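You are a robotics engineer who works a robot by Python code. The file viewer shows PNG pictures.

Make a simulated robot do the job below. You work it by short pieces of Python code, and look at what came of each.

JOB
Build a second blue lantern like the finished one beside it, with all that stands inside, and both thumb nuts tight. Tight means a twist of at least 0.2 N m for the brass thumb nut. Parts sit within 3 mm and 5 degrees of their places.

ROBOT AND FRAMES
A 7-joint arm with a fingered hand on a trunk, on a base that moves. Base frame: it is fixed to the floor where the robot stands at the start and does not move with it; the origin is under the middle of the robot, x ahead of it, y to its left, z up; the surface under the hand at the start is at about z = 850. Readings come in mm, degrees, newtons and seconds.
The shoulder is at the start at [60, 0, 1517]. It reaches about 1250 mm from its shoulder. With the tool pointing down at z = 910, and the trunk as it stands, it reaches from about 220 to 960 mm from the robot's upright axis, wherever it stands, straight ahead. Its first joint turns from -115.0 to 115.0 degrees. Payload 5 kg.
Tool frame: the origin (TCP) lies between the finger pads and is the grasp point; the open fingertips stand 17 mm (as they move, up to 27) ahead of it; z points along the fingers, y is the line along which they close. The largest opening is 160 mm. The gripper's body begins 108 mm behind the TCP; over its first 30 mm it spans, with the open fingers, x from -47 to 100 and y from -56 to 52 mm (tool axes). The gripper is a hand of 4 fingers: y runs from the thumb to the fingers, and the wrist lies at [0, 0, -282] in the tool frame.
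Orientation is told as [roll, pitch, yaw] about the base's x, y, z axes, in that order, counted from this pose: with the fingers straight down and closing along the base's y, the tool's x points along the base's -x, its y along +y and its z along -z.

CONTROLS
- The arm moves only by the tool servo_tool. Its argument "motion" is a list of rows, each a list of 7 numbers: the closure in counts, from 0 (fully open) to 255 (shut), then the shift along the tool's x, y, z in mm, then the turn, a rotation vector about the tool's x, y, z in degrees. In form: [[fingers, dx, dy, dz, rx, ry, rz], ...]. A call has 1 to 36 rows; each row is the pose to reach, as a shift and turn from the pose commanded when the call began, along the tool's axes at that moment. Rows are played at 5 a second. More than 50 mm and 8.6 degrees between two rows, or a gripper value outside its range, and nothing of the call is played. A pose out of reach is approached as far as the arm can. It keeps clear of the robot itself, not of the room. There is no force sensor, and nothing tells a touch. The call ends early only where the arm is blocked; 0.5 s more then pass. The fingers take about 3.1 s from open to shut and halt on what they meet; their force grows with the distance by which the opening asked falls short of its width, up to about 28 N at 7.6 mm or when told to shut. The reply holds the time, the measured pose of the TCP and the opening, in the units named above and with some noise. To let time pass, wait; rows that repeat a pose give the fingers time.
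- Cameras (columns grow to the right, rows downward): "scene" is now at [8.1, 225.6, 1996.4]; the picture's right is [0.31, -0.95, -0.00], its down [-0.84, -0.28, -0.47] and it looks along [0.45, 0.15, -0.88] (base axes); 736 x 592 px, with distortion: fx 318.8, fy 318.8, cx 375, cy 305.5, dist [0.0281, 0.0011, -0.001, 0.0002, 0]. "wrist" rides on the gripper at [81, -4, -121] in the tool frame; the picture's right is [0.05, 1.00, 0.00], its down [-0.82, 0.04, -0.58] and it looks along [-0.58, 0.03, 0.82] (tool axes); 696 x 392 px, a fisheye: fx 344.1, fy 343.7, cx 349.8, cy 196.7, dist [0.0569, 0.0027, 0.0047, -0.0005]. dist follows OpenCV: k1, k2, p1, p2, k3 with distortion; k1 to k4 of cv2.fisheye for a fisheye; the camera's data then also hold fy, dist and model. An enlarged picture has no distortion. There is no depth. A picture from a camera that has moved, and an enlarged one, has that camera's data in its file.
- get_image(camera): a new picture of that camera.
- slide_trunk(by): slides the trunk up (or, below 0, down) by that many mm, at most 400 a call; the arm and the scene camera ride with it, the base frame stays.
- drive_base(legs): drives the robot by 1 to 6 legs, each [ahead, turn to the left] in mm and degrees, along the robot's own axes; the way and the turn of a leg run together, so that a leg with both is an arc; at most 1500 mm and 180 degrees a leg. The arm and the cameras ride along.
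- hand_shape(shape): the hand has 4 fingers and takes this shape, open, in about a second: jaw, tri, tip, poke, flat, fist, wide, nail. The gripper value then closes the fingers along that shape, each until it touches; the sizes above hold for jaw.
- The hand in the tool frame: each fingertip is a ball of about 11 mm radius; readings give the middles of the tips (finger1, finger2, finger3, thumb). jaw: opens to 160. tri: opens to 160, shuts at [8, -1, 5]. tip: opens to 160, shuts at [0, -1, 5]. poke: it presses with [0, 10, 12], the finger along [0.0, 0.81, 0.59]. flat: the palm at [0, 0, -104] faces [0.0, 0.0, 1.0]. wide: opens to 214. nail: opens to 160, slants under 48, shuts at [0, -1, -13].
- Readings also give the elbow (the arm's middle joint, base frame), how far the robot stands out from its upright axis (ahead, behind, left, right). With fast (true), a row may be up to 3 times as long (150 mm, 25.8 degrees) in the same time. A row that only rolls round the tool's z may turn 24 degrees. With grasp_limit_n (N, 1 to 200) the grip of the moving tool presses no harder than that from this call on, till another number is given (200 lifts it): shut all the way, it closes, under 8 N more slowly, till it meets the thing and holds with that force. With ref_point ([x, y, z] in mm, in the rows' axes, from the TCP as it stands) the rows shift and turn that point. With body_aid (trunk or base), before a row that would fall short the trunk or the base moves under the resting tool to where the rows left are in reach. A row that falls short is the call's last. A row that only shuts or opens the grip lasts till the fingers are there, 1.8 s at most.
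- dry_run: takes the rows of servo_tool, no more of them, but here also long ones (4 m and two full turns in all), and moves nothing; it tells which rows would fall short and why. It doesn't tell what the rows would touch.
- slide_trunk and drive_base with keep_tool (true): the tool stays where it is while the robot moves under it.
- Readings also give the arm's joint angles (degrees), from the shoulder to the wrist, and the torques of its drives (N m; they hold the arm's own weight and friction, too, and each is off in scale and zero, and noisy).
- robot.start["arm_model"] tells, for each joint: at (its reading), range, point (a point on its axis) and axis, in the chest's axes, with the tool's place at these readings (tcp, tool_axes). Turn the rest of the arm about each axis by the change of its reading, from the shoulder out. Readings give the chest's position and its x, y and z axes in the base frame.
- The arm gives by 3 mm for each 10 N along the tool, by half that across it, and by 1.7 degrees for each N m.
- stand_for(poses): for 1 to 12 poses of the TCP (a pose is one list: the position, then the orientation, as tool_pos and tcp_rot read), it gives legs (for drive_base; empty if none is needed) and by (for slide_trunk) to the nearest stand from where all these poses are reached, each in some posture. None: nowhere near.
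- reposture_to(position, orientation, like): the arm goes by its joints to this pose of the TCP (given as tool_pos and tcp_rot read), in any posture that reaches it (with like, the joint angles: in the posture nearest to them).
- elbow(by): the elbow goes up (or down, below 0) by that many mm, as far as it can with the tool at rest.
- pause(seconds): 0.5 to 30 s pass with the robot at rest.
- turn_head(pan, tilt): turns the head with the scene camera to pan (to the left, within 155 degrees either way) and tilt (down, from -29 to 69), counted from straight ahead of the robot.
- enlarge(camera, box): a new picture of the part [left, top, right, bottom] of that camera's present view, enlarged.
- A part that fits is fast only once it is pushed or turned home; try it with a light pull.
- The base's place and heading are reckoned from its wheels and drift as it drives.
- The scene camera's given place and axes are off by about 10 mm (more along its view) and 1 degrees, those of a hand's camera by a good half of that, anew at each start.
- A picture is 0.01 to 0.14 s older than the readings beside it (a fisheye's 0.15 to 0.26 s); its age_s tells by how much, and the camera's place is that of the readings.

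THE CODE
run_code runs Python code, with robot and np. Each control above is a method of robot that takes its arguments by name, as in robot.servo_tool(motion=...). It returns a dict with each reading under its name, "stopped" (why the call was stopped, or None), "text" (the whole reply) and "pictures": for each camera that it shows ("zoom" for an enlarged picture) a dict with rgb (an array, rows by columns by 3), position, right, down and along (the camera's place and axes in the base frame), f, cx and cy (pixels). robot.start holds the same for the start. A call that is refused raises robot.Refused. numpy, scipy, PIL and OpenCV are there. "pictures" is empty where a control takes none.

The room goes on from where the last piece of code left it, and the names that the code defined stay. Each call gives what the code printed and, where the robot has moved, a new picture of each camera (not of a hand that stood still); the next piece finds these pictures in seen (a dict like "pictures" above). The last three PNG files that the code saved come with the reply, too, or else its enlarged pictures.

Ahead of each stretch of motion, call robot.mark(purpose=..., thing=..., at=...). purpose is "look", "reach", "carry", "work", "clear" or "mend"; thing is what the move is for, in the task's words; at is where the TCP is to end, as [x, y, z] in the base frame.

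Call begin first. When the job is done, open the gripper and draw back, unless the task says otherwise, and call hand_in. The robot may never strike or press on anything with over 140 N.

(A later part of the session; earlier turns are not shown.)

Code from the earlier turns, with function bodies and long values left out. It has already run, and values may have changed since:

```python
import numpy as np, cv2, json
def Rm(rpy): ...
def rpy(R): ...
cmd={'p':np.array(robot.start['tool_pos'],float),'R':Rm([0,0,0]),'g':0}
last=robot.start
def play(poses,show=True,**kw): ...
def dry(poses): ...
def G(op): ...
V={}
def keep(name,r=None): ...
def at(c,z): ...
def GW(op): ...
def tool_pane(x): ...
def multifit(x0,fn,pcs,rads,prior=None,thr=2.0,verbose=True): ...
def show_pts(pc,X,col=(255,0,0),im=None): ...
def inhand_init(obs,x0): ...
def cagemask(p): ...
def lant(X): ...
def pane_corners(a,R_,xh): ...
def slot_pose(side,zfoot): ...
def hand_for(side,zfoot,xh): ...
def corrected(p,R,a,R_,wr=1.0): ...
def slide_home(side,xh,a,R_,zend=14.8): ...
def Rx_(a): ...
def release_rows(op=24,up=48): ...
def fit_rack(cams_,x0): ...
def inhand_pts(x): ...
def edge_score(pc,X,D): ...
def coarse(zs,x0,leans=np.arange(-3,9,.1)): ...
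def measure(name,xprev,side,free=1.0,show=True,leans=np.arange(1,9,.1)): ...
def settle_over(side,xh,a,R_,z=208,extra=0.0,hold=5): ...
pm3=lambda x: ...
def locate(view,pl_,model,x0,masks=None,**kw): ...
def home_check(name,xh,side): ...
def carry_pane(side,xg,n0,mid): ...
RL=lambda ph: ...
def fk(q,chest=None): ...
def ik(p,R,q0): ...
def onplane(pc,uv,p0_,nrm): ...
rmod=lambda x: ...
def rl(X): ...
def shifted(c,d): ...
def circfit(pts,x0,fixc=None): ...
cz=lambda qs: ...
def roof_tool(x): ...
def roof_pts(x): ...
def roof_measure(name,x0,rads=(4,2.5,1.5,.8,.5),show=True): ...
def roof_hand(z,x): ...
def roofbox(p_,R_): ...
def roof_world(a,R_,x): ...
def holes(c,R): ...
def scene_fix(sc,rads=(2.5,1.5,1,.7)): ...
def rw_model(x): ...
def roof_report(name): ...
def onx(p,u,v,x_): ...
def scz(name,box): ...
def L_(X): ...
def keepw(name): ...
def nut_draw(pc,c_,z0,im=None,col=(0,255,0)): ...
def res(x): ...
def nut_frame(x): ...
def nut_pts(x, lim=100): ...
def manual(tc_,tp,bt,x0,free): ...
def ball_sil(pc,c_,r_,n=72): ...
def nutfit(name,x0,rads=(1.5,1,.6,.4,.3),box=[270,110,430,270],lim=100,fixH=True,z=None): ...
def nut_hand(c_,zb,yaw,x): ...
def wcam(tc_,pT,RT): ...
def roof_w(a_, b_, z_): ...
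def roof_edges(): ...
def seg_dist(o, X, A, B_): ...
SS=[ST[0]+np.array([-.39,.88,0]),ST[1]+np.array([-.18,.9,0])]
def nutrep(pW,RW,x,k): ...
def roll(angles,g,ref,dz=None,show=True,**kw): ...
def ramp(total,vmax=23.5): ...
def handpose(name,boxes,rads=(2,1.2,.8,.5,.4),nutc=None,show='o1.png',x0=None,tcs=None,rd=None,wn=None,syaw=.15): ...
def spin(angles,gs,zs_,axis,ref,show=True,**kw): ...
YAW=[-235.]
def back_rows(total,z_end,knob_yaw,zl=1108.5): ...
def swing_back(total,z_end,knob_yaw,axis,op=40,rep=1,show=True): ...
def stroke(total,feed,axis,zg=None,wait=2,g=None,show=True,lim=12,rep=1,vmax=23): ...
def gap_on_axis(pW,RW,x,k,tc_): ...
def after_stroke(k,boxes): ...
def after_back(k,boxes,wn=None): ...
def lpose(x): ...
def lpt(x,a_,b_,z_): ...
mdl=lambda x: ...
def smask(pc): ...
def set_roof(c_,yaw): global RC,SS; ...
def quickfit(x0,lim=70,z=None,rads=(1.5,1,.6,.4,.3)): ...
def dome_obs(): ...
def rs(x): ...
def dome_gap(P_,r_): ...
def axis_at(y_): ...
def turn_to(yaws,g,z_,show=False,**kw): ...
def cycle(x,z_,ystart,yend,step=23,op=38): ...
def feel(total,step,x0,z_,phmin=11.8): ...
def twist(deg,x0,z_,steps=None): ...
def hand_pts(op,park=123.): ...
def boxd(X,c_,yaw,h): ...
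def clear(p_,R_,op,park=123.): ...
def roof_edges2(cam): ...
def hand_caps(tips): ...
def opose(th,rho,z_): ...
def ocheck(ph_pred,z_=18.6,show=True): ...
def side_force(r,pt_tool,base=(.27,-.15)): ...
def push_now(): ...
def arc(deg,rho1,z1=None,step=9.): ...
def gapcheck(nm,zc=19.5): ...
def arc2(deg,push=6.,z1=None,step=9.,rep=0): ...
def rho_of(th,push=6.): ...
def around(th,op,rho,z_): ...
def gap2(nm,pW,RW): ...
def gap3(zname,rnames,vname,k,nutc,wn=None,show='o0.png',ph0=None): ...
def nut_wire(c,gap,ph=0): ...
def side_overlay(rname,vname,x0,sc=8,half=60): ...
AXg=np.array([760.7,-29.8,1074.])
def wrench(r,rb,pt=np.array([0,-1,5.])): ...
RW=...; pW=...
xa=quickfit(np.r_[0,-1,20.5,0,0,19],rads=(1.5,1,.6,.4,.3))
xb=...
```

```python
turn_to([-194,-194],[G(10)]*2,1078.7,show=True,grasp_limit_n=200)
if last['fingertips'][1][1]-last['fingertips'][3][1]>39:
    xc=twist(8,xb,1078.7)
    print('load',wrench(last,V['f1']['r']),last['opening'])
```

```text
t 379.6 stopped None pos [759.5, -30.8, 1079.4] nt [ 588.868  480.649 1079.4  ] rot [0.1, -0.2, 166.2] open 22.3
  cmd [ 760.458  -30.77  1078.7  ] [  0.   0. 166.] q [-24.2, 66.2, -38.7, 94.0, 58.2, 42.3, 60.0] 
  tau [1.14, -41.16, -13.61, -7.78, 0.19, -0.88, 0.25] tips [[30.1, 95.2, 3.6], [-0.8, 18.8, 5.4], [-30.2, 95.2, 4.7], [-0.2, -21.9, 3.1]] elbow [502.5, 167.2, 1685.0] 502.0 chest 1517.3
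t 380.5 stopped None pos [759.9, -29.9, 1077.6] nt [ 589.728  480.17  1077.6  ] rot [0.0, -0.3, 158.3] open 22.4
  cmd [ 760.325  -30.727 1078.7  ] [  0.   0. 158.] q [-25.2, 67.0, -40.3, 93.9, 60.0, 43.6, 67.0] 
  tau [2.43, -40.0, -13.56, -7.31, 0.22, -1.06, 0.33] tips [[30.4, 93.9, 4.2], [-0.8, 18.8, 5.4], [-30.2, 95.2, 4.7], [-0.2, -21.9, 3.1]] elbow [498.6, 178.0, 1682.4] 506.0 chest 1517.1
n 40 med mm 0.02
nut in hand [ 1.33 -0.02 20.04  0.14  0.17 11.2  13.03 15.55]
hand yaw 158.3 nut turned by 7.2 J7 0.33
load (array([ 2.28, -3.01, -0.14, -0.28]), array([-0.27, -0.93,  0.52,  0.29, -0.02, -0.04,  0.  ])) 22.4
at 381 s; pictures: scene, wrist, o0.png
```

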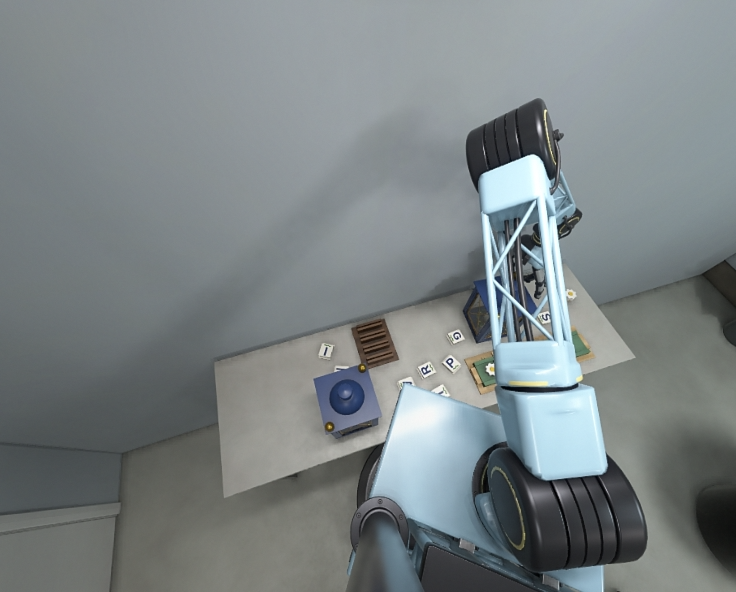

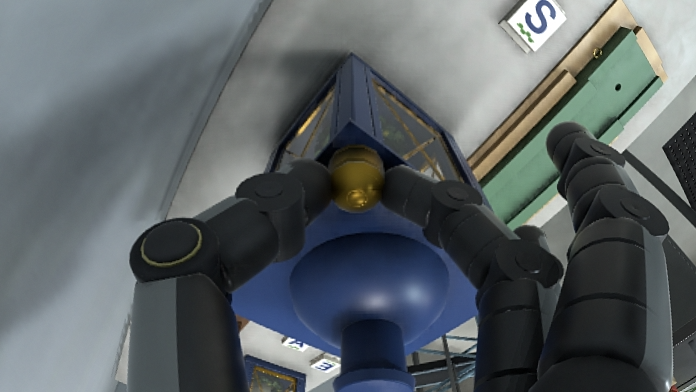

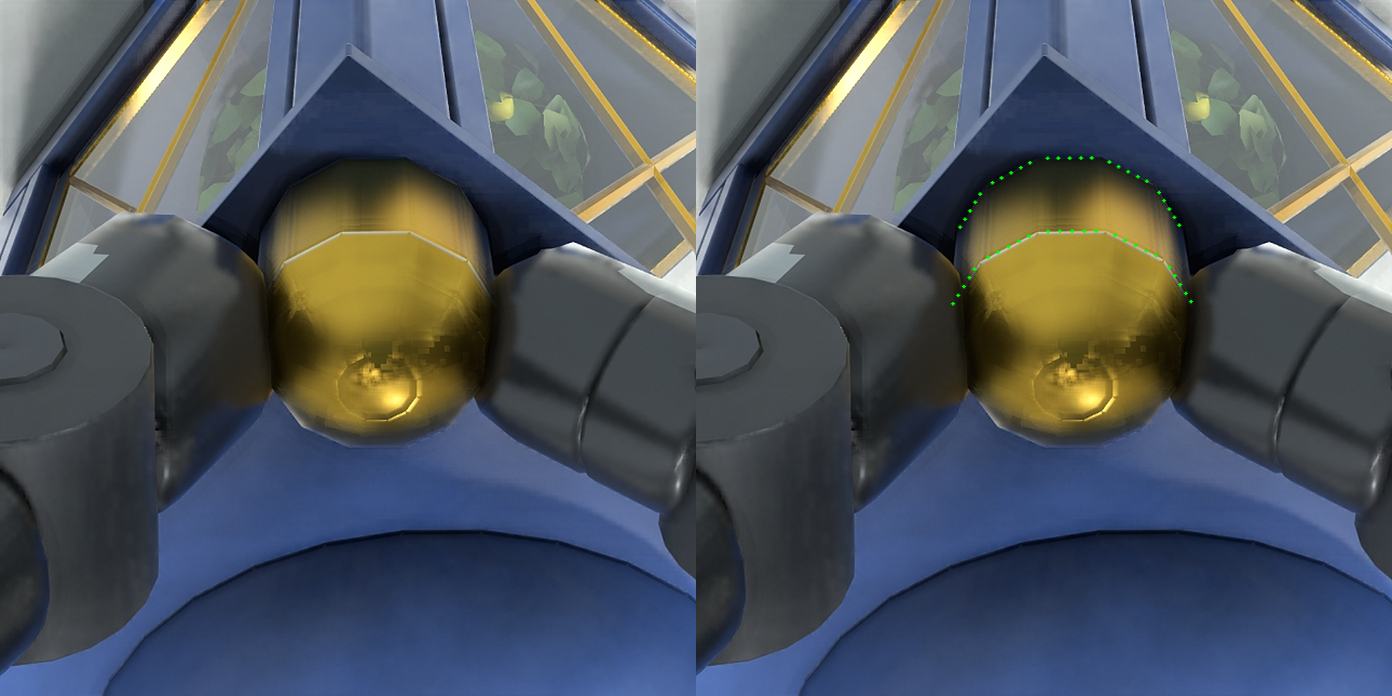

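```python
xd=twist(9,xc+np.r_[0,0,0,0,0,3,0,0],1078.7)
print('load',wrench(last,V['f1']['r']),last['opening'],'phase change',xd[5]-xc[5])
```

```text
t 381.6 stopped None pos [759.4, -29.4, 1077.6] nt [ 589.628  479.47  1077.6  ] rot [-0.1, -0.3, 149.5] open 22.3
  cmd [ 760.185  -30.657 1078.7  ] [  0.   0. 149.] q [-25.9, 67.5, -41.4, 94.0, 61.3, 44.3, 75.0] 
  tau [1.88, -39.22, -14.2, -5.97, 0.16, -0.79, 0.31] tips [[30.4, 93.9, 4.2], [-0.8, 18.8, 5.4], [-30.2, 95.2, 4.7], [-0.2, -21.9, 3.1]] elbow [496.3, 184.1, 1677.6] 507.0 chest 1517.2
n 42 med mm 0.01
nut in hand [ 1.79 -0.18 19.89  0.21 -0.31  7.74 13.03 15.55]
hand yaw 149.5 nut turned by 2.5 J7 0.31
load (array([ 1.07, -2.86, -0.13, -0.28]), array([-0.75, -0.62, -0.42,  0.91,  0.07, -0.04, -0.01])) 22.3 phase change -3.46173946881399
at 382 s; pictures: scene, wrist, o0.png
```

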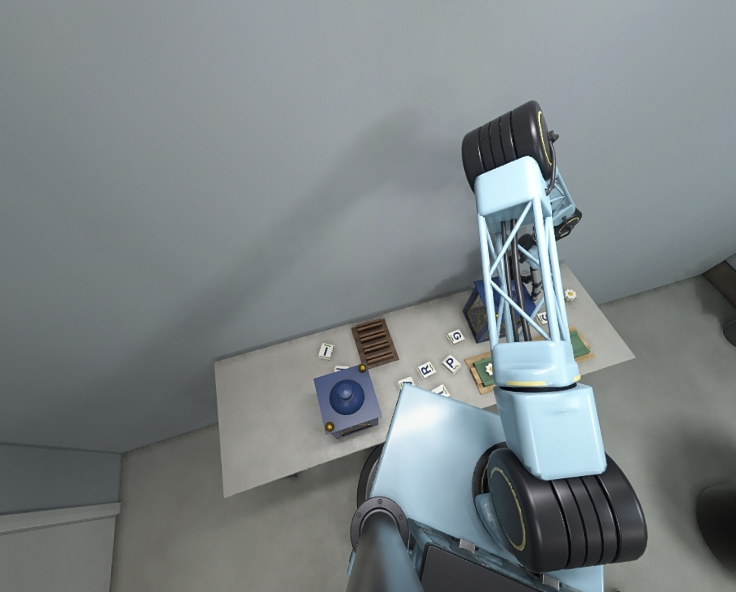

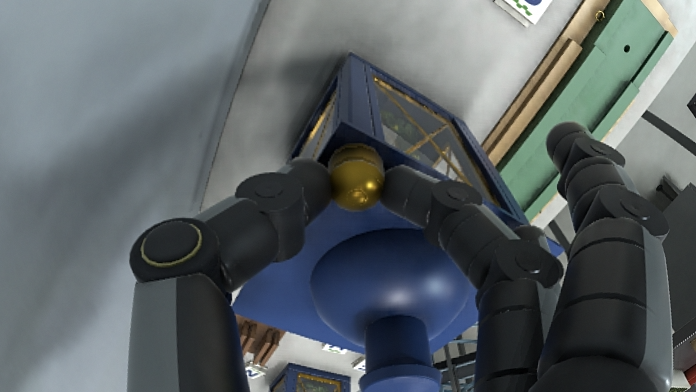

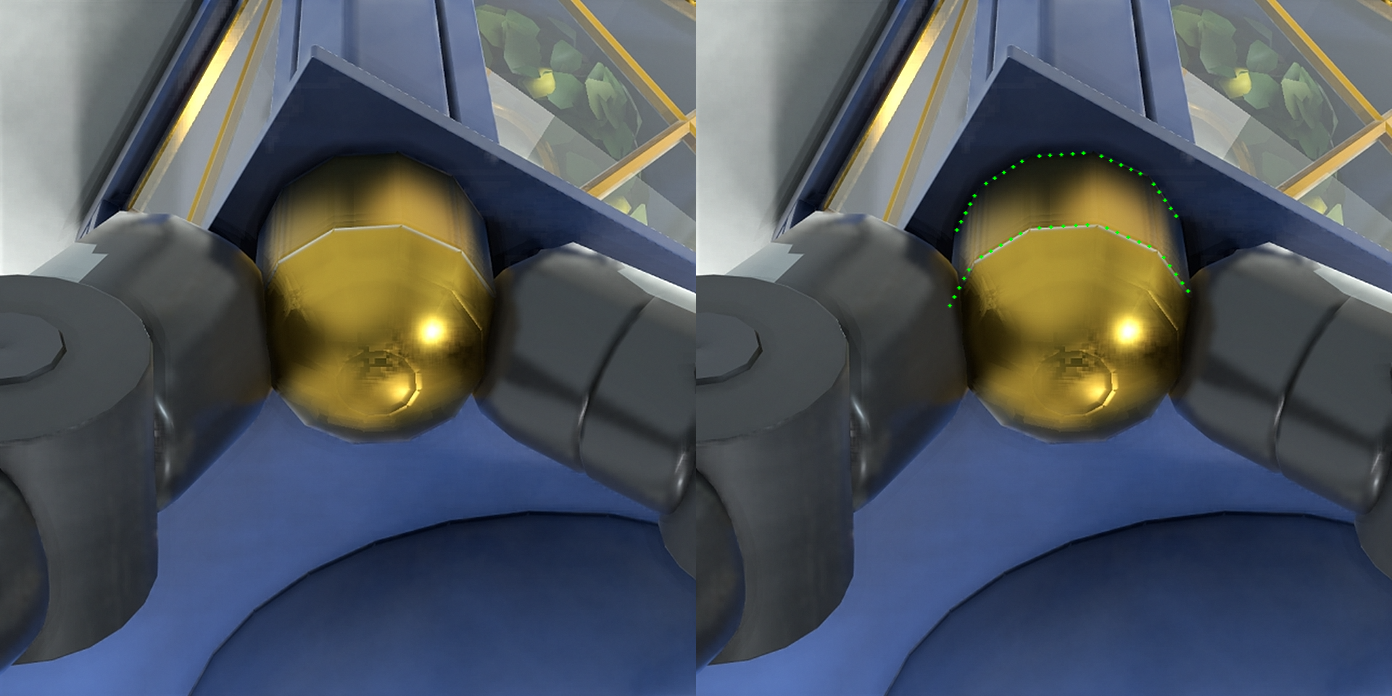

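```python
for n in V:
    if n[0] in 'tu' and n[1:].isdigit():
        r=V[n]['r'];print(n,r['time'],r['shape'],r['opening'],round(r['tcp_rot'][2],1),round(float(rpy(V[n]['cR'])[2]),1),r['joint torques'][4:])
for n in ['x2','x3','x4','x5','x6','x7','x8','y1','e2','f1','f2','f5']: r=V[n]['r'];print(n,r['joint torques'][4:])
```

```text
t1 204.2 jaw 11.8 28.1 28.0 [0.26, -0.66, 0.07]
t2 207.3 jaw 12.4 125.0 125.0 [0.33, -0.21, 0.06]
t3 212.4 jaw 41.4 37.2 37.0 [0.38, 0.06, 0.13]
t4 216.5 jaw 16.9 109.7 110.0 [0.25, -0.62, 0.12]
t5 221.9 jaw 40.4 56.1 56.0 [0.44, 0.15, -0.04]
t6 227.3 jaw 15.9 109.5 110.0 [0.51, -0.8, 0.13]
t7 232.4 jaw 39.5 51.4 50.9 [0.36, -0.07, 0.05]
t8 237.8 jaw 9.4 110.0 110.0 [2.77, -2.9, 0.19]
t9 246.1 jaw 16.1 105.3 105.4 [-0.25, -0.09, 0.17]
u1 244.0 jaw 19.1 133.2 133.4 [-0.16, -0.01, 0.09]
u2 245.1 jaw 16.6 123.7 123.4 [-0.2, -0.33, 0.14]
t10 249.3 jaw 38.4 -163.1 -163.4 [0.22, -0.14, 0.13]
t11 251.4 jaw 19.3 -163.3 -163.4 [0.29, -0.46, 0.01]
t12 252.4 jaw 14.3 173.9 173.9 [0.11, -1.55, 0.09]
t13 253.1 jaw 14.6 151.1 151.1 [0.13, -0.67, 0.09]
t14 254.2 jaw 14.7 128.4 128.4 [-0.04, 0.25, -0.02]
t15 255.1 jaw 14.5 105.5 105.6 [-0.15, 0.15, -0.03]
t16 260.2 jaw 15.4 -163.7 -163.8 [0.29, -0.71, 0.06]
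t17 261.0 jaw 15.3 173.7 173.7 [0.26, -0.94, 0.13]
t18 262.1 jaw 13.4 151.2 151.1 [0.24, -1.11, -0.05]
t19 262.9 jaw 14.1 128.6 128.6 [0.21, -0.65, 0.09]
t20 264.0 jaw 13.1 105.9 106.0 [-0.12, -0.7, 0.02]
t21 269.2 jaw 16.3 -162.7 -162.6 [0.24, -0.53, -0.01]
t22 270.2 jaw 16.5 174.6 174.5 [0.31, -0.56, 0.03]
t23 270.9 jaw 16.5 151.7 151.7 [-0.06, -0.38, 0.12]
t24 271.7 jaw 15.1 128.8 128.8 [-0.21, -0.18, 0.09]
t25 272.6 jaw 14.8 105.7 106.0 [-0.41, -0.12, -0.01]
t26 277.7 jaw 15.0 -162.4 -162.6 [0.08, -0.88, 0.12]
t27 278.8 jaw 12.7 174.5 174.5 [0.18, -0.96, 0.08]
t28 279.6 jaw 13.7 151.8 151.7 [0.12, -0.28, 0.11]
t29 280.4 jaw 13.7 128.8 128.8 [0.22, -1.22, 0.15]
t30 281.9 jaw 13.7 128.9 128.8 [0.11, -1.51, 0.14]
t31 289.7 tip 39.6 178.0 178.0 [0.22, -0.12, 0.11]
t32 291.7 tip 22.6 178.0 178.0 [0.13, -0.43, 0.07]
t33 292.5 tip 21.5 178.0 178.0 [0.09, -0.73, 0.09]
t34 293.9 tip 21.9 166.6 166.0 [0.69, -0.74, 0.66]
t35 293.9 tip 21.9 166.6 166.0 [0.69, -0.74, 0.66]
t36 321.2 tip 96.2 165.0 165.0 [0.05, -0.2, 0.0]
t37 322.1 tip 97.2 165.1 165.0 [0.04, -0.86, 0.08]
t38 323.2 tip 96.9 165.0 165.0 [-0.02, -0.81, 0.12]
t39 324.5 tip 96.2 164.9 165.0 [-0.57, -0.77, 0.06]
t40 325.4 tip 96.4 164.9 165.0 [-0.75, -0.78, 0.09]
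t41 326.4 tip 95.9 164.9 165.0 [-1.09, -0.66, 0.0]
t42 372.3 tip 19.5 176.1 176.0 [0.2, -1.16, 0.1]
t43 373.6 tip 18.8 166.1 166.0 [0.52, -1.59, 0.01]
t44 377.4 tip 23.1 176.2 176.0 [-0.1, -0.2, 0.07]
t45 378.9 tip 23.4 166.2 166.0 [0.21, -0.8, 0.23]
t46 380.5 tip 22.4 158.3 158.0 [0.22, -1.06, 0.33]
t47 381.6 tip 22.3 149.5 149.0 [0.16, -0.79, 0.31]
x2 [0.42, -0.27, 0.09]
x3 [0.31, -0.06, 0.04]
x4 [0.17, -0.13, 0.11]
x5 [0.24, -0.19, -0.07]
x6 [0.13, 0.02, 0.14]
x7 [0.4, -0.27, 0.08]
x8 [0.11, -0.52, -0.05]
y1 [0.3, -0.15, 0.07]
e2 [0.19, -0.04, 0.01]
f1 [0.14, 0.05, 0.04]
f2 [0.18, -0.13, -0.03]
f5 [0.25, 0.0, 0.09]
at 382 s; pictures: none, as the robot has not moved
```

```python
robot.mark(purpose="work",thing="far brass thumb nut",at=[761,-30,1079])
sh=np.array([.6,-.2,0]);AXg=AXg+sh;AXT=[(-180.,AXg.copy()),(-220.,AXg.copy())]
turn_to([-211,-205,-199,-199,-199],[G(33)]*5,[1078.7]*5,show=True,grasp_limit_n=12);keep('f6')
pW,RW,wcs=handpose('f6h',[[150,60,510,392],[260,100,440,280]],rads=(2,1.2,.8,.5,.4,.3),nutc=[[0,-1,20]],x0=np.array([1.8,0,-.7,0,0,.3]),syaw=.6,wn=[SS[0]],show='o1.png')
print('stud in tool',(at(SS[1],1057.3)-pW)@RW,'act-cmd',pW-cmd['p'])
xf=gap2('f6',pW,RW)
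```

```text
t 383.6 stopped None pos [760.9, -32.0, 1078.6] nt [ 589.267  482.45  1078.6  ] rot [0.0, -0.4, 161.1] open 33.6
  cmd [ 760.974  -30.946 1078.7  ] [  0.   0. 161.] q [-24.9, 67.0, -40.0, 93.7, 59.6, 43.5, 64.5] 
  tau [-0.1, -39.88, -11.86, -6.46, 0.22, 0.0, 0.12] tips [[30.1, 124.7, -15.4], [0.4, 27.7, 6.8], [-29.8, 123.5, -13.5], [0.3, -29.4, 3.6]] elbow [501.5, 177.3, 1681.0] 507.0 chest 1517.2
n 314 med mm 0.03
hand against the roof: shift [ 2.08 -0.37 -0.22  0.01 -0.19  0.44] TCP [ 762.98  -32.37 1078.38] [ -0.07  -0.22 161.54]
stud in tool [-1.15  -2.587 21.084] act-cmd [ 2.003 -1.421 -0.324]
search [ 5.18  0.6  19.5   0.4 ] fit [-1.03 -2.2  20.56  0.03 -0.04 18.75]
scale 1.0011 gap by axis 0.37 side miss [-0.1  -0.38] gap by size 0.53
at 384 s; pictures: scene, wrist, o1.png, o0.png
```

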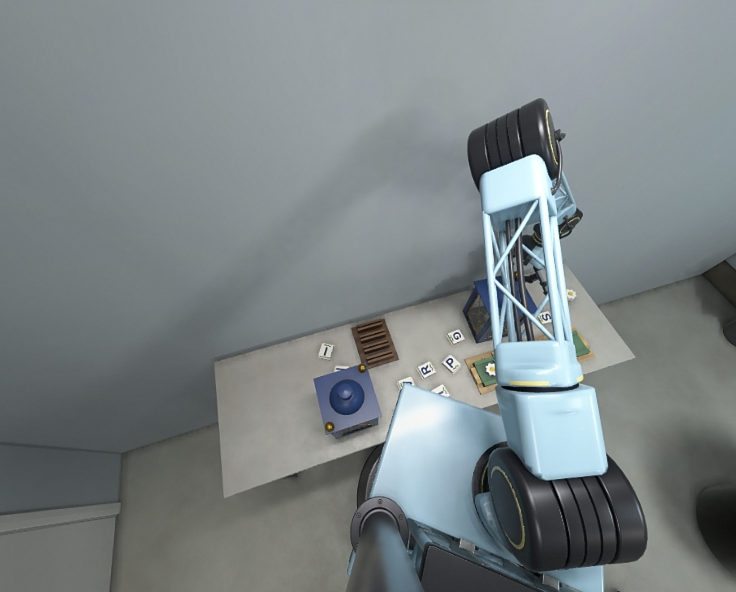

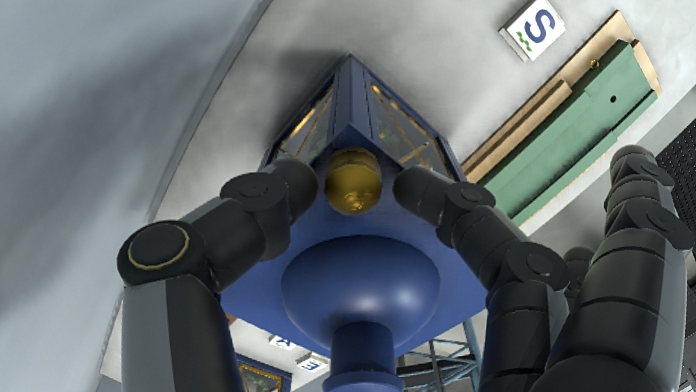

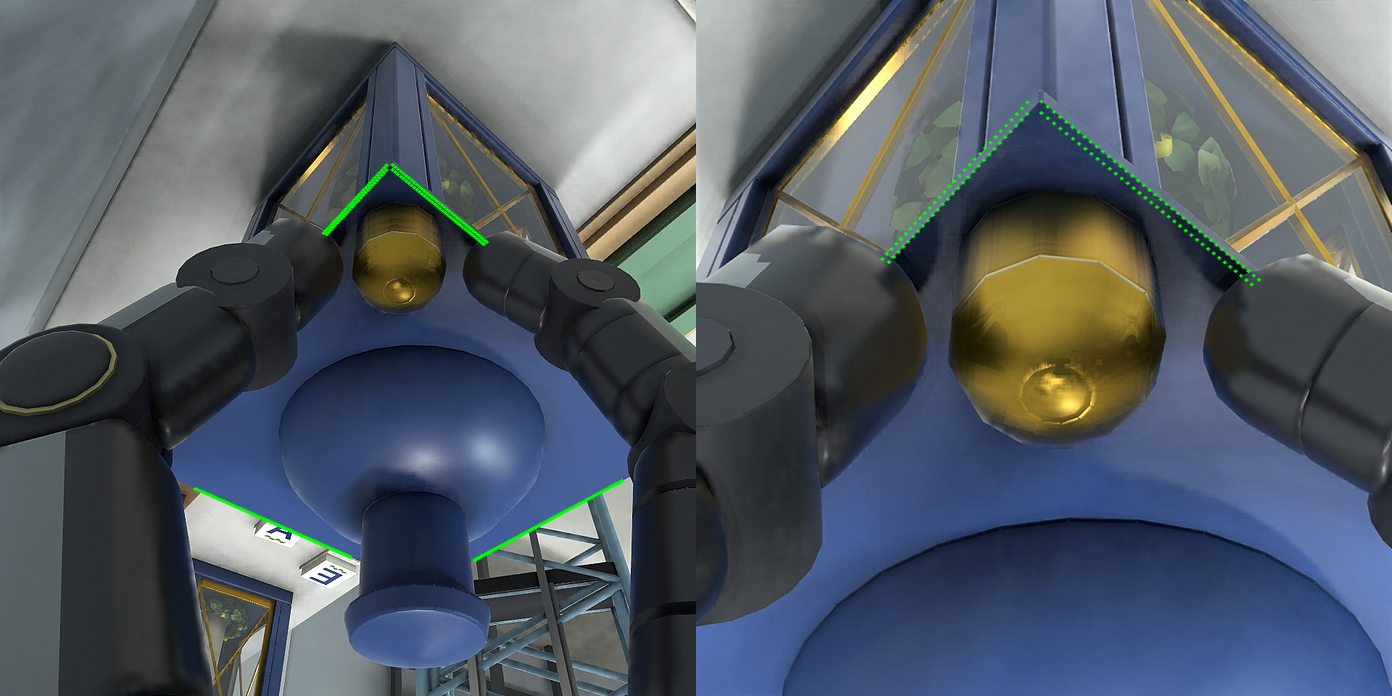

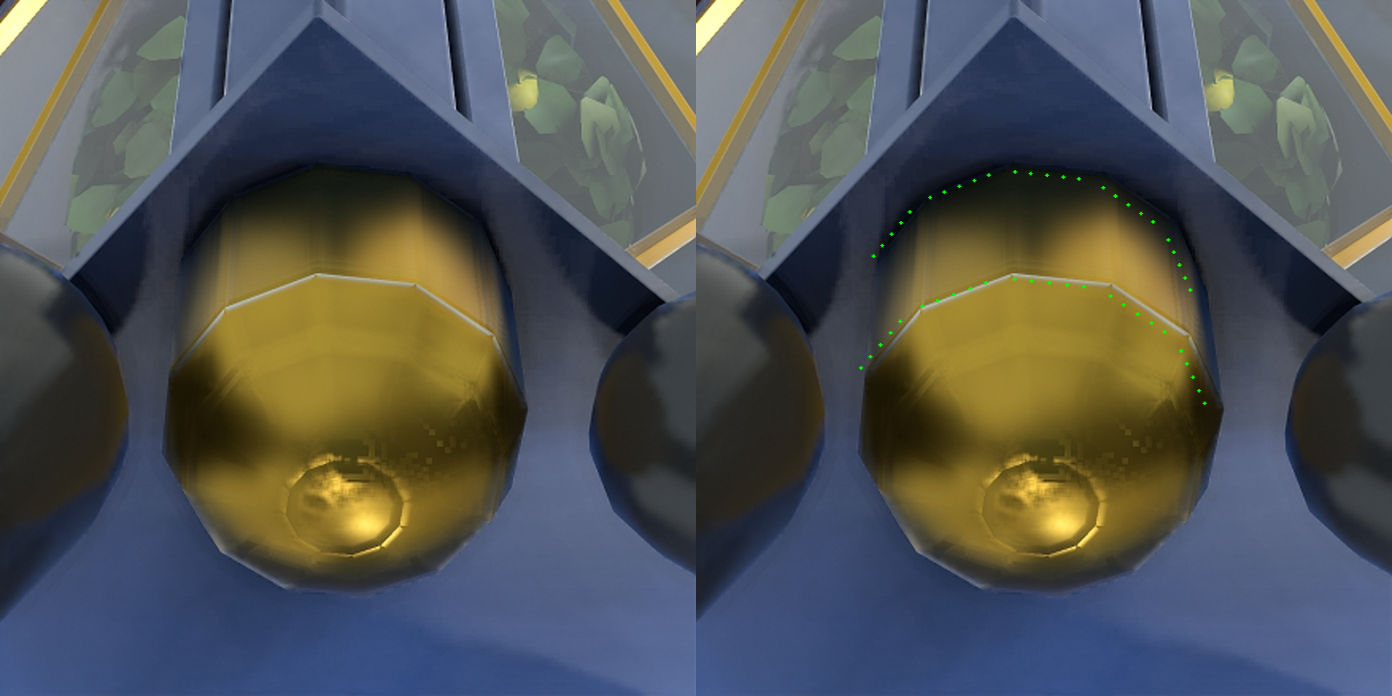

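```python
sep=lambda:last['fingertips'][1][1]-last['fingertips'][3][1]
turn_to([-199],[G(19)],1078.9,show=True,grasp_limit_n=12)
if sep()>39: turn_to([-199,-199],[G(10)]*2,1078.9,show=True,grasp_limit_n=200)
xa=quickfit(np.r_[0,-1,19.6,0,0,19],rads=(1.5,1,.6,.4,.3))
if sep()>39:
    xb=twist(11,xa,1078.9);print('load',wrench(last,V['f6']['r']),last['opening'])
```

```text
t 385.7 stopped None pos [761.0, -31.6, 1078.9] nt [ 589.587  482.19  1078.9  ] rot [0.1, -0.4, 161.0] open 20.0
  cmd [ 760.974  -30.946 1078.9  ] [  0.   0. 161.] q [-25.0, 67.0, -40.1, 93.7, 59.6, 43.5, 64.6] 
  tau [-0.85, -41.01, -11.5, -7.26, 0.28, -0.03, 0.07] tips [[29.3, 102.8, 2.1], [0.3, 19.9, 5.9], [-30.4, 104.3, -0.2], [-0.4, -22.5, 4.0]] elbow [501.5, 177.3, 1681.0] 507.0 chest 1517.2
t 386.8 stopped None pos [761.0, -31.5, 1078.4] nt [ 589.647  482.11  1078.4  ] rot [0.1, -0.4, 161.0] open 19.1
  cmd [ 760.974  -30.946 1078.9  ] [  0.   0. 161.] q [-25.0, 67.0, -40.1, 93.7, 59.6, 43.5, 64.7] 
  tau [-0.24, -42.4, -12.31, -8.59, 0.53, -0.26, -0.01] tips [[30.8, 107.1, -0.6], [0.4, 18.8, 6.4], [-30.1, 95.7, 4.0], [-0.6, -22.1, 3.2]] elbow [495.4, 173.6, 1680.8] 500.0 chest 1517.2
n 43 med mm 0.02
nut in hand [ 0.01 -1.25 19.76  0.4   0.45 17.88 13.03 15.55]
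t 387.9 stopped None pos [760.3, -30.4, 1077.8] nt [ 589.747  480.81  1077.8  ] rot [0.3, 0.0, 150.5] open 19.0
  cmd [ 760.8    -30.866 1078.9  ] [  0.   0. 150.] q [-26.0, 67.6, -41.5, 94.0, 61.2, 44.0, 74.3] 
  tau [-0.44, -43.21, -13.16, -9.35, 0.86, -0.31, 0.39] tips [[29.4, 100.8, 3.0], [0.4, 18.8, 6.4], [-29.4, 93.8, 4.8], [-0.6, -22.1, 3.2]] elbow [500.1, 184.3, 1676.2] 511.0 chest 1517.2
n 41 med mm 0.02
nut in hand [ 0.4  -1.1  19.18  0.47 -0.5  11.38 13.03 15.55]
hand yaw 150.5 nut turned by 4.5 J7 0.39
load (array([ 2.56,  0.92,  4.4 , -0.26]), array([ 0.13,  0.58,  0.01, -0.49, -0.04,  0.02,  0.01])) 19.0
at 388 s; pictures: scene, wrist, o0.png
```

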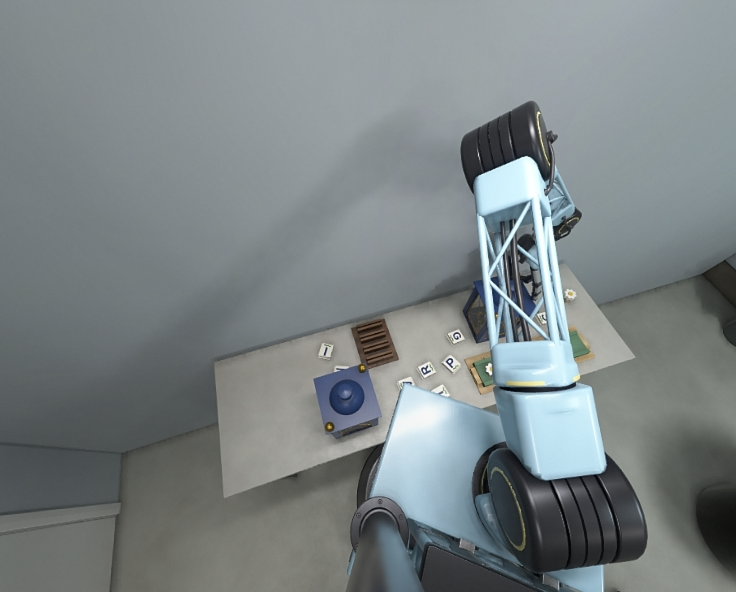

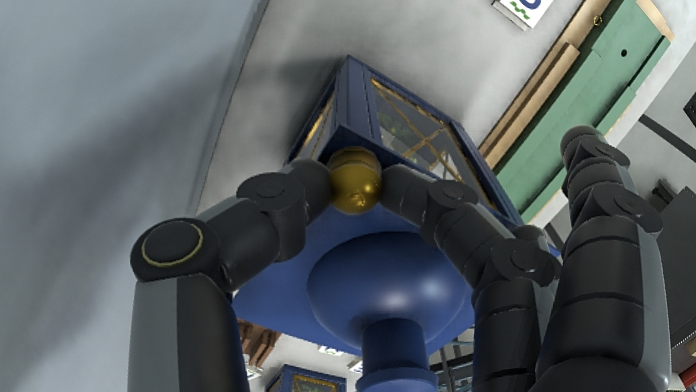

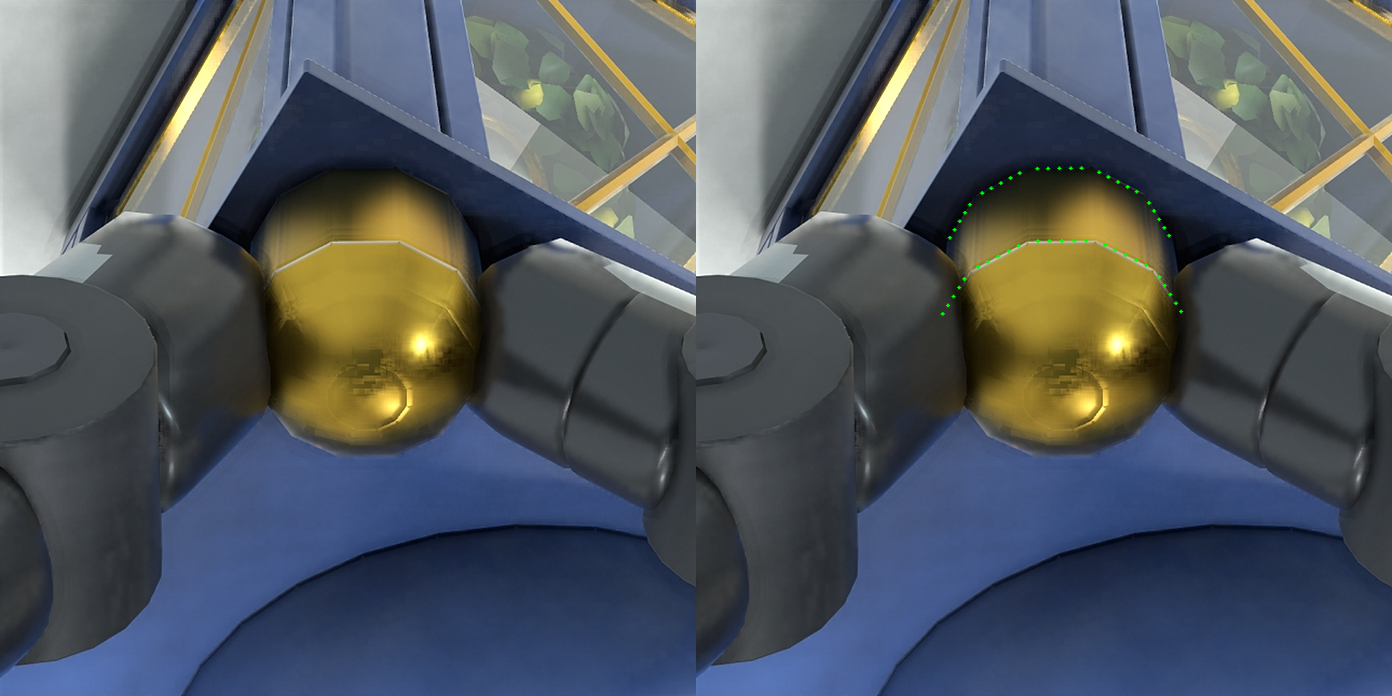

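```python
xc=twist(8,xb+np.r_[0,0,0,0,0,2,0,0],1078.9);print('load',wrench(last,V['f6']['r']),last['opening'],'phase change',xc[5]-xb[5])
```

```text
t 388.8 stopped None pos [760.7, -30.8, 1077.8] nt [ 589.827  481.37  1077.8  ] rot [-0.1, 0.0, 142.7] open 18.9
  cmd [ 760.684  -30.788 1078.9  ] [  0.   0. 142.] q [-26.3, 67.9, -42.2, 94.1, 62.6, 44.6, 81.0] 
  tau [-0.45, -40.92, -11.93, -5.66, 0.31, 0.61, 0.47] tips [[29.3, 97.7, 3.3], [0.4, 18.8, 6.4], [-29.4, 93.8, 4.8], [-0.8, -21.8, 3.4]] elbow [497.0, 185.0, 1676.6] 509.0 chest 1516.3
n 37 med mm 0.03
nut in hand [ 0.35 -1.15 18.7  -0.16 -0.85  7.41 13.03 15.55]
hand yaw 142.7 nut turned by 2.0 J7 0.47
load (array([-2.07,  0.98,  2.72, -0.35]), array([-0.08,  0.  , -0.05,  0.05,  0.  , -0.  , -0.  ])) 18.9 phase change -3.9747167810956725
at 389 s; pictures: scene, wrist, o0.png
```

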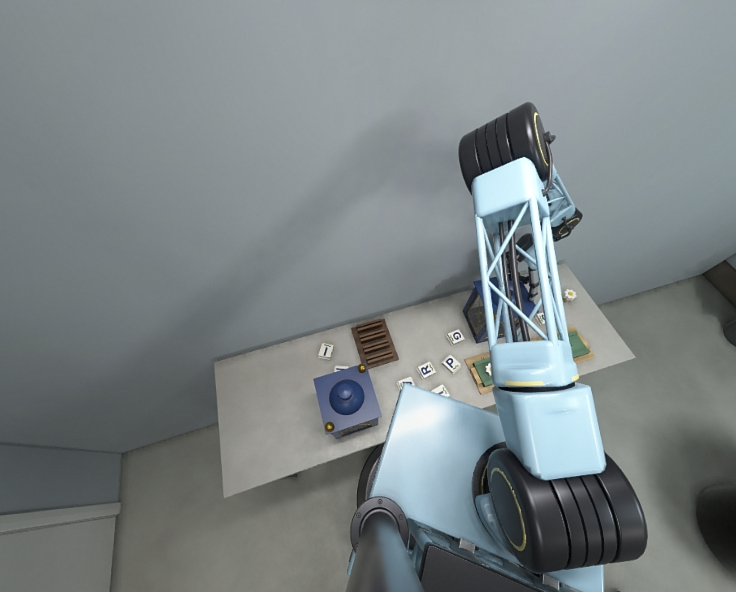

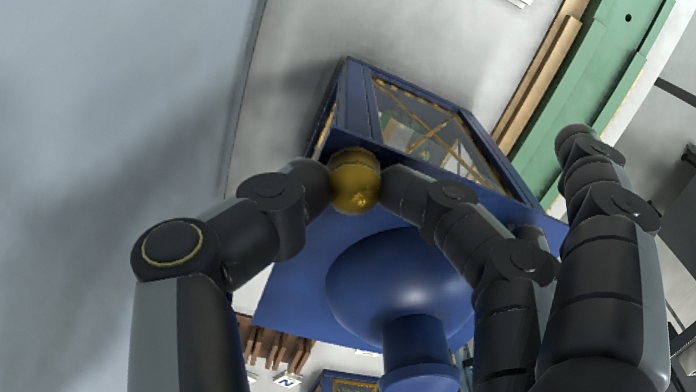

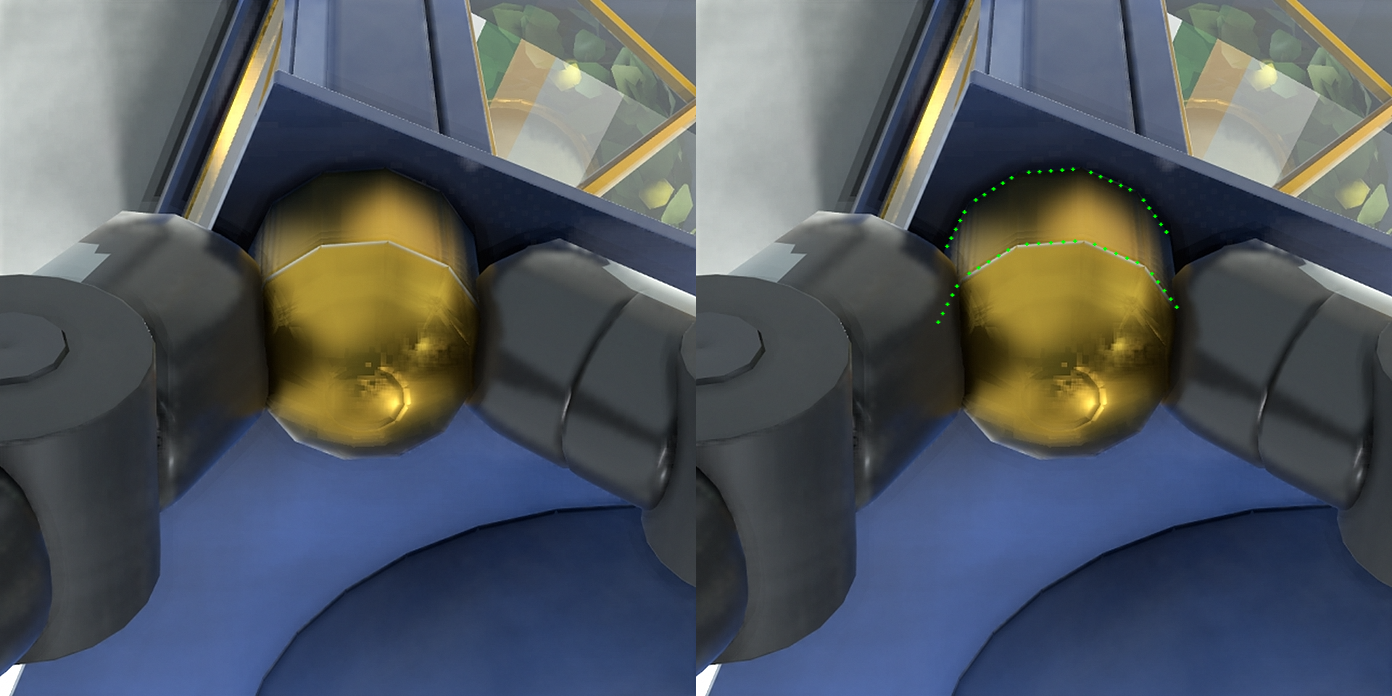

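```python
from scipy.interpolate import PchipInterpolator
AXn=np.array([576.0,11.2,1074.]);Rn=Rm([0,0,143.]);pn=at(AXn-Rn@np.array([0,-1,0]),1079.6);pf=cmd['p'].copy()
print(pf,pn)
hs=np.array([0,0,0,.02,.10,.24,.42,.60,.77,.90,.975,1,1,1,1]);zs=np.array([1078.9,1088,1106,1130,1154,1172,1180,1180,1171,1153,1131,1111,1095,1084,1079.6])
Pn=[(at(pf+(pn-pf)*s,z_),Rm([0,0,142+s]),G(40)) for s,z_ in zip(hs,zs)]
for i in range(len(Pn)-1):
    for f in (0,.5):
        p_=Pn[i][0]*(1-f)+Pn[i+1][0]*f;c=clear(p_+[1.8,-.5,-1],Pn[i][1],40);print(p_.round(0),{k:c[k] for k in('roof','knob','dome','nutA','wall')})
for y in(143,133,123): print(y,clear(pn+[1.8,-.5,-1],Rm([0,0,y]),26,95))
dry(Pn)
```

```text
[ 760.684  -30.788 1078.9  ] [ 575.398   10.401 1079.6  ]
[ 761.  -31. 1079.] {'roof': 3.6, 'knob': 32.8, 'dome': 26.2, 'nutA': 123.8, 'wall': 26.2}
[ 761.  -31. 1083.] {'roof': 8.2, 'knob': 34.9, 'dome': 27.6, 'nutA': 124.4, 'wall': 26.2}
[ 761.  -31. 1088.] {'roof': 12.7, 'knob': 37.4, 'dome': 29.3, 'nutA': 125.2, 'wall': 26.2}
[ 761.  -31. 1097.] {'roof': 21.7, 'knob': 42.0, 'dome': 33.3, 'nutA': 126.8, 'wall': 26.2}
[ 761.  -31. 1106.] {'roof': 30.7, 'knob': 46.9, 'dome': 38.2, 'nutA': 128.7, 'wall': 26.2}
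[ 759.  -30. 1118.] {'roof': 42.7, 'knob': 49.8, 'dome': 44.5, 'nutA': 130.8, 'wall': 27.4}
[ 757.  -30. 1130.] {'roof': 54.7, 'knob': 49.6, 'dome': 51.9, 'nutA': 134.0, 'wall': 28.6}
[ 750.  -28. 1142.] {'roof': 66.7, 'knob': 43.4, 'dome': 57.0, 'nutA': 134.4, 'wall': 33.6}
[ 742.  -27. 1154.] {'roof': 78.7, 'knob': 39.2, 'dome': 63.5, 'nutA': 136.3, 'wall': 38.5}
[ 729.  -24. 1163.] {'roof': 87.7, 'knob': 32.9, 'dome': 66.5, 'nutA': 134.7, 'wall': 47.2}
[ 716.  -21. 1172.] {'roof': 96.7, 'knob': 31.6, 'dome': 71.3, 'nutA': 135.0, 'wall': 55.9}
[ 700.  -17. 1176.] {'roof': 100.7, 'knob': 29.9, 'dome': 72.1, 'nutA': 125.6, 'wall': 67.0}
[ 683.  -13. 1180.] {'roof': 104.7, 'knob': 32.4, 'dome': 74.8, 'nutA': 116.1, 'wall': 78.1}
[ 666.  -10. 1180.] {'roof': 104.7, 'knob': 33.0, 'dome': 75.4, 'nutA': 105.2, 'wall': 89.2}
[ 650.   -6. 1180.] {'roof': 104.7, 'knob': 32.8, 'dome': 75.2, 'nutA': 96.0, 'wall': 100.4}
[ 634.   -3. 1176.] {'roof': 100.2, 'knob': 30.0, 'dome': 72.0, 'nutA': 84.9, 'wall': 110.9}
[ 618.    1. 1171.] {'roof': 95.7, 'knob': 31.1, 'dome': 70.6, 'nutA': 75.6, 'wall': 121.4}
[ 606.    4. 1162.] {'roof': 86.7, 'knob': 31.6, 'dome': 65.5, 'nutA': 64.4, 'wall': 129.5}
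[ 594.    6. 1153.] {'roof': 77.7, 'knob': 36.8, 'dome': 62.0, 'nutA': 54.4, 'wall': 137.5}
[ 587.    8. 1142.] {'roof': 66.7, 'knob': 40.4, 'dome': 55.9, 'nutA': 43.6, 'wall': 142.2}
[ 580.    9. 1131.] {'roof': 55.7, 'knob': 46.5, 'dome': 51.0, 'nutA': 33.5, 'wall': 146.8}
[ 578.   10. 1121.] {'roof': 45.7, 'knob': 47.2, 'dome': 45.0, 'nutA': 24.8, 'wall': 148.4}
[ 575.   10. 1111.] {'roof': 35.7, 'knob': 48.8, 'dome': 39.8, 'nutA': 17.1, 'wall': 149.9}
[ 575.   10. 1103.] {'roof': 27.7, 'knob': 48.8, 'dome': 34.9, 'nutA': 11.6, 'wall': 149.9}
[ 575.   10. 1095.] {'roof': 19.7, 'knob': 48.8, 'dome': 30.5, 'nutA': 7.7, 'wall': 149.9}
[ 575.   10. 1090.] {'roof': 14.2, 'knob': 48.8, 'dome': 27.9, 'nutA': 6.6, 'wall': 149.9}
[ 575.   10. 1084.] {'roof': 8.7, 'knob': 48.8, 'dome': 25.6, 'nutA': 6.5, 'wall': 149.9}
[ 575.   10. 1082.] {'roof': 6.5, 'knob': 48.8, 'dome': 24.8, 'nutA': 6.5, 'wall': 149.9}
143 {'body': 8.7, 'roof': 4.3, 'knob': 48.8, 'dome': 24.8, 'nutA': -0.5, 'S': 298.9, 'flower': 405.3, 'sign': 183.1, 'wall': 153.6}
133 {'body': 8.6, 'roof': 4.3, 'knob': 38.9, 'dome': 20.6, 'nutA': -0.1, 'S': 311.3, 'flower': 420.6, 'sign': 183.1, 'wall': 151.6}
123 {'body': 8.6, 'roof': 4.3, 'knob': 28.6, 'dome': 16.8, 'nutA': -0.1, 'S': 324.2, 'flower': 433.9, 'sign': 183.1, 'wall': 151.4}
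every row is in reach
fingertips at the last pose, as now bent (base frame): [[540.0, -87.0, 1077.0], [564.0, -5.0, 1074.0], [494.0, -47.0, 1075.0], [588.0, 27.0, 1076.0]]
at 389 s; pictures: scene, wrist
```

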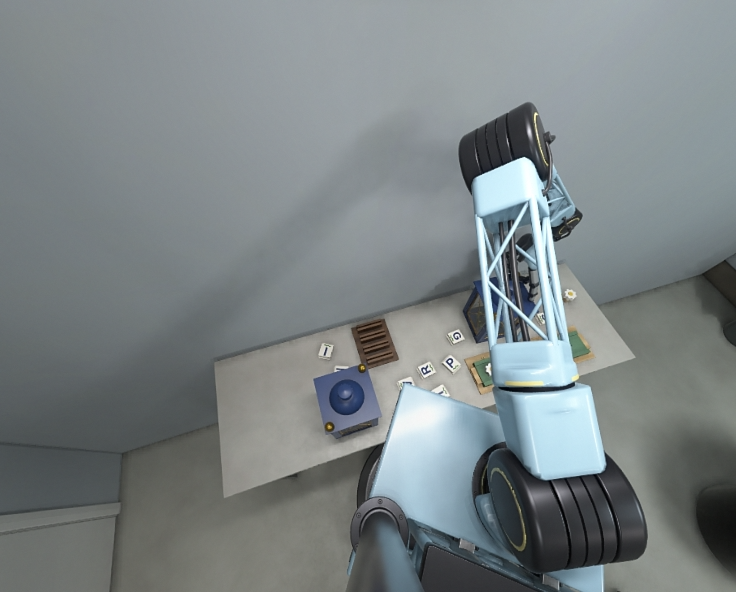

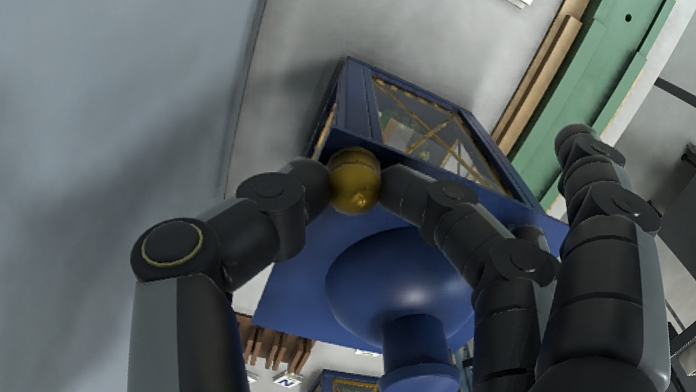

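```python
robot.mark(purpose="clear",thing="far brass thumb nut",at=[761,-31,1079])
play(Pn[:1],show=False,grasp_limit_n=12)
robot.mark(purpose="reach",thing="near brass thumb nut",at=[575,10,1083])
Pl=(at(pn,1083),Pn[-1][1],G(40))
play(Pn[1:-2]+[(at(pn,1086),Pn[-1][1],G(40)),Pl,Pl]);keep('n1');YAW[0]=-217.
pW,RW,wcs=handpose('n1h',[[120,0,560,392],[260,100,440,280]],rads=(3,2,1.2,.8,.5,.4,.3),nutc=[[0,-1,24]],x0=np.array([1.,-.5,-.7,0,0,.3]),syaw=.5,wn=[SS[1]],show='o1.png')
print('stud in tool',(at(SS[0],1057.3)-pW)@RW,'act-cmd',pW-cmd['p'])
zp=pW[2]-1057.3
xa=quickfit(np.r_[0,-1,zp,0,0,19],rads=(3,2,1.5,1,.6,.4,.3))
```

```text
t 394.2 stopped None pos [573.9, 10.0, 1085.1] nt [ 464.943  336.584 1085.1  ] rot [0.0, 0.2, 143.2] open 40.7
  cmd [ 575.398   10.401 1083.   ] [  0.   0. 143.] q [-31.5, 56.4, -35.0, 122.8, 78.8, 29.1, 59.9] 
  tau [0.59, -32.67, -8.6, -2.42, 0.41, -0.22, 0.1] tips [[30.3, 123.9, -14.9], [-0.6, 31.4, 6.5], [-30.2, 123.9, -13.9], [0.4, -33.3, 4.9]] elbow [445.4, 206.4, 1765.4] 480.0 chest 1516.9
n 233 med mm 0.02
hand against the roof: shift [ 1.21 -1.1  -1.11  0.01  0.08  0.63] TCP [ 575.11    8.9  1083.99] [  0.04   0.13 143.83]
stud in tool [ 2.391 -1.182 26.696] act-cmd [-0.291 -1.504  0.991]
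n 33 med mm 0.02
nut in hand [ 0.74  0.29 26.65  0.45 -0.49 17.38 13.03 15.55]
at 394 s; pictures: scene, wrist, o1.png, o0.png
```

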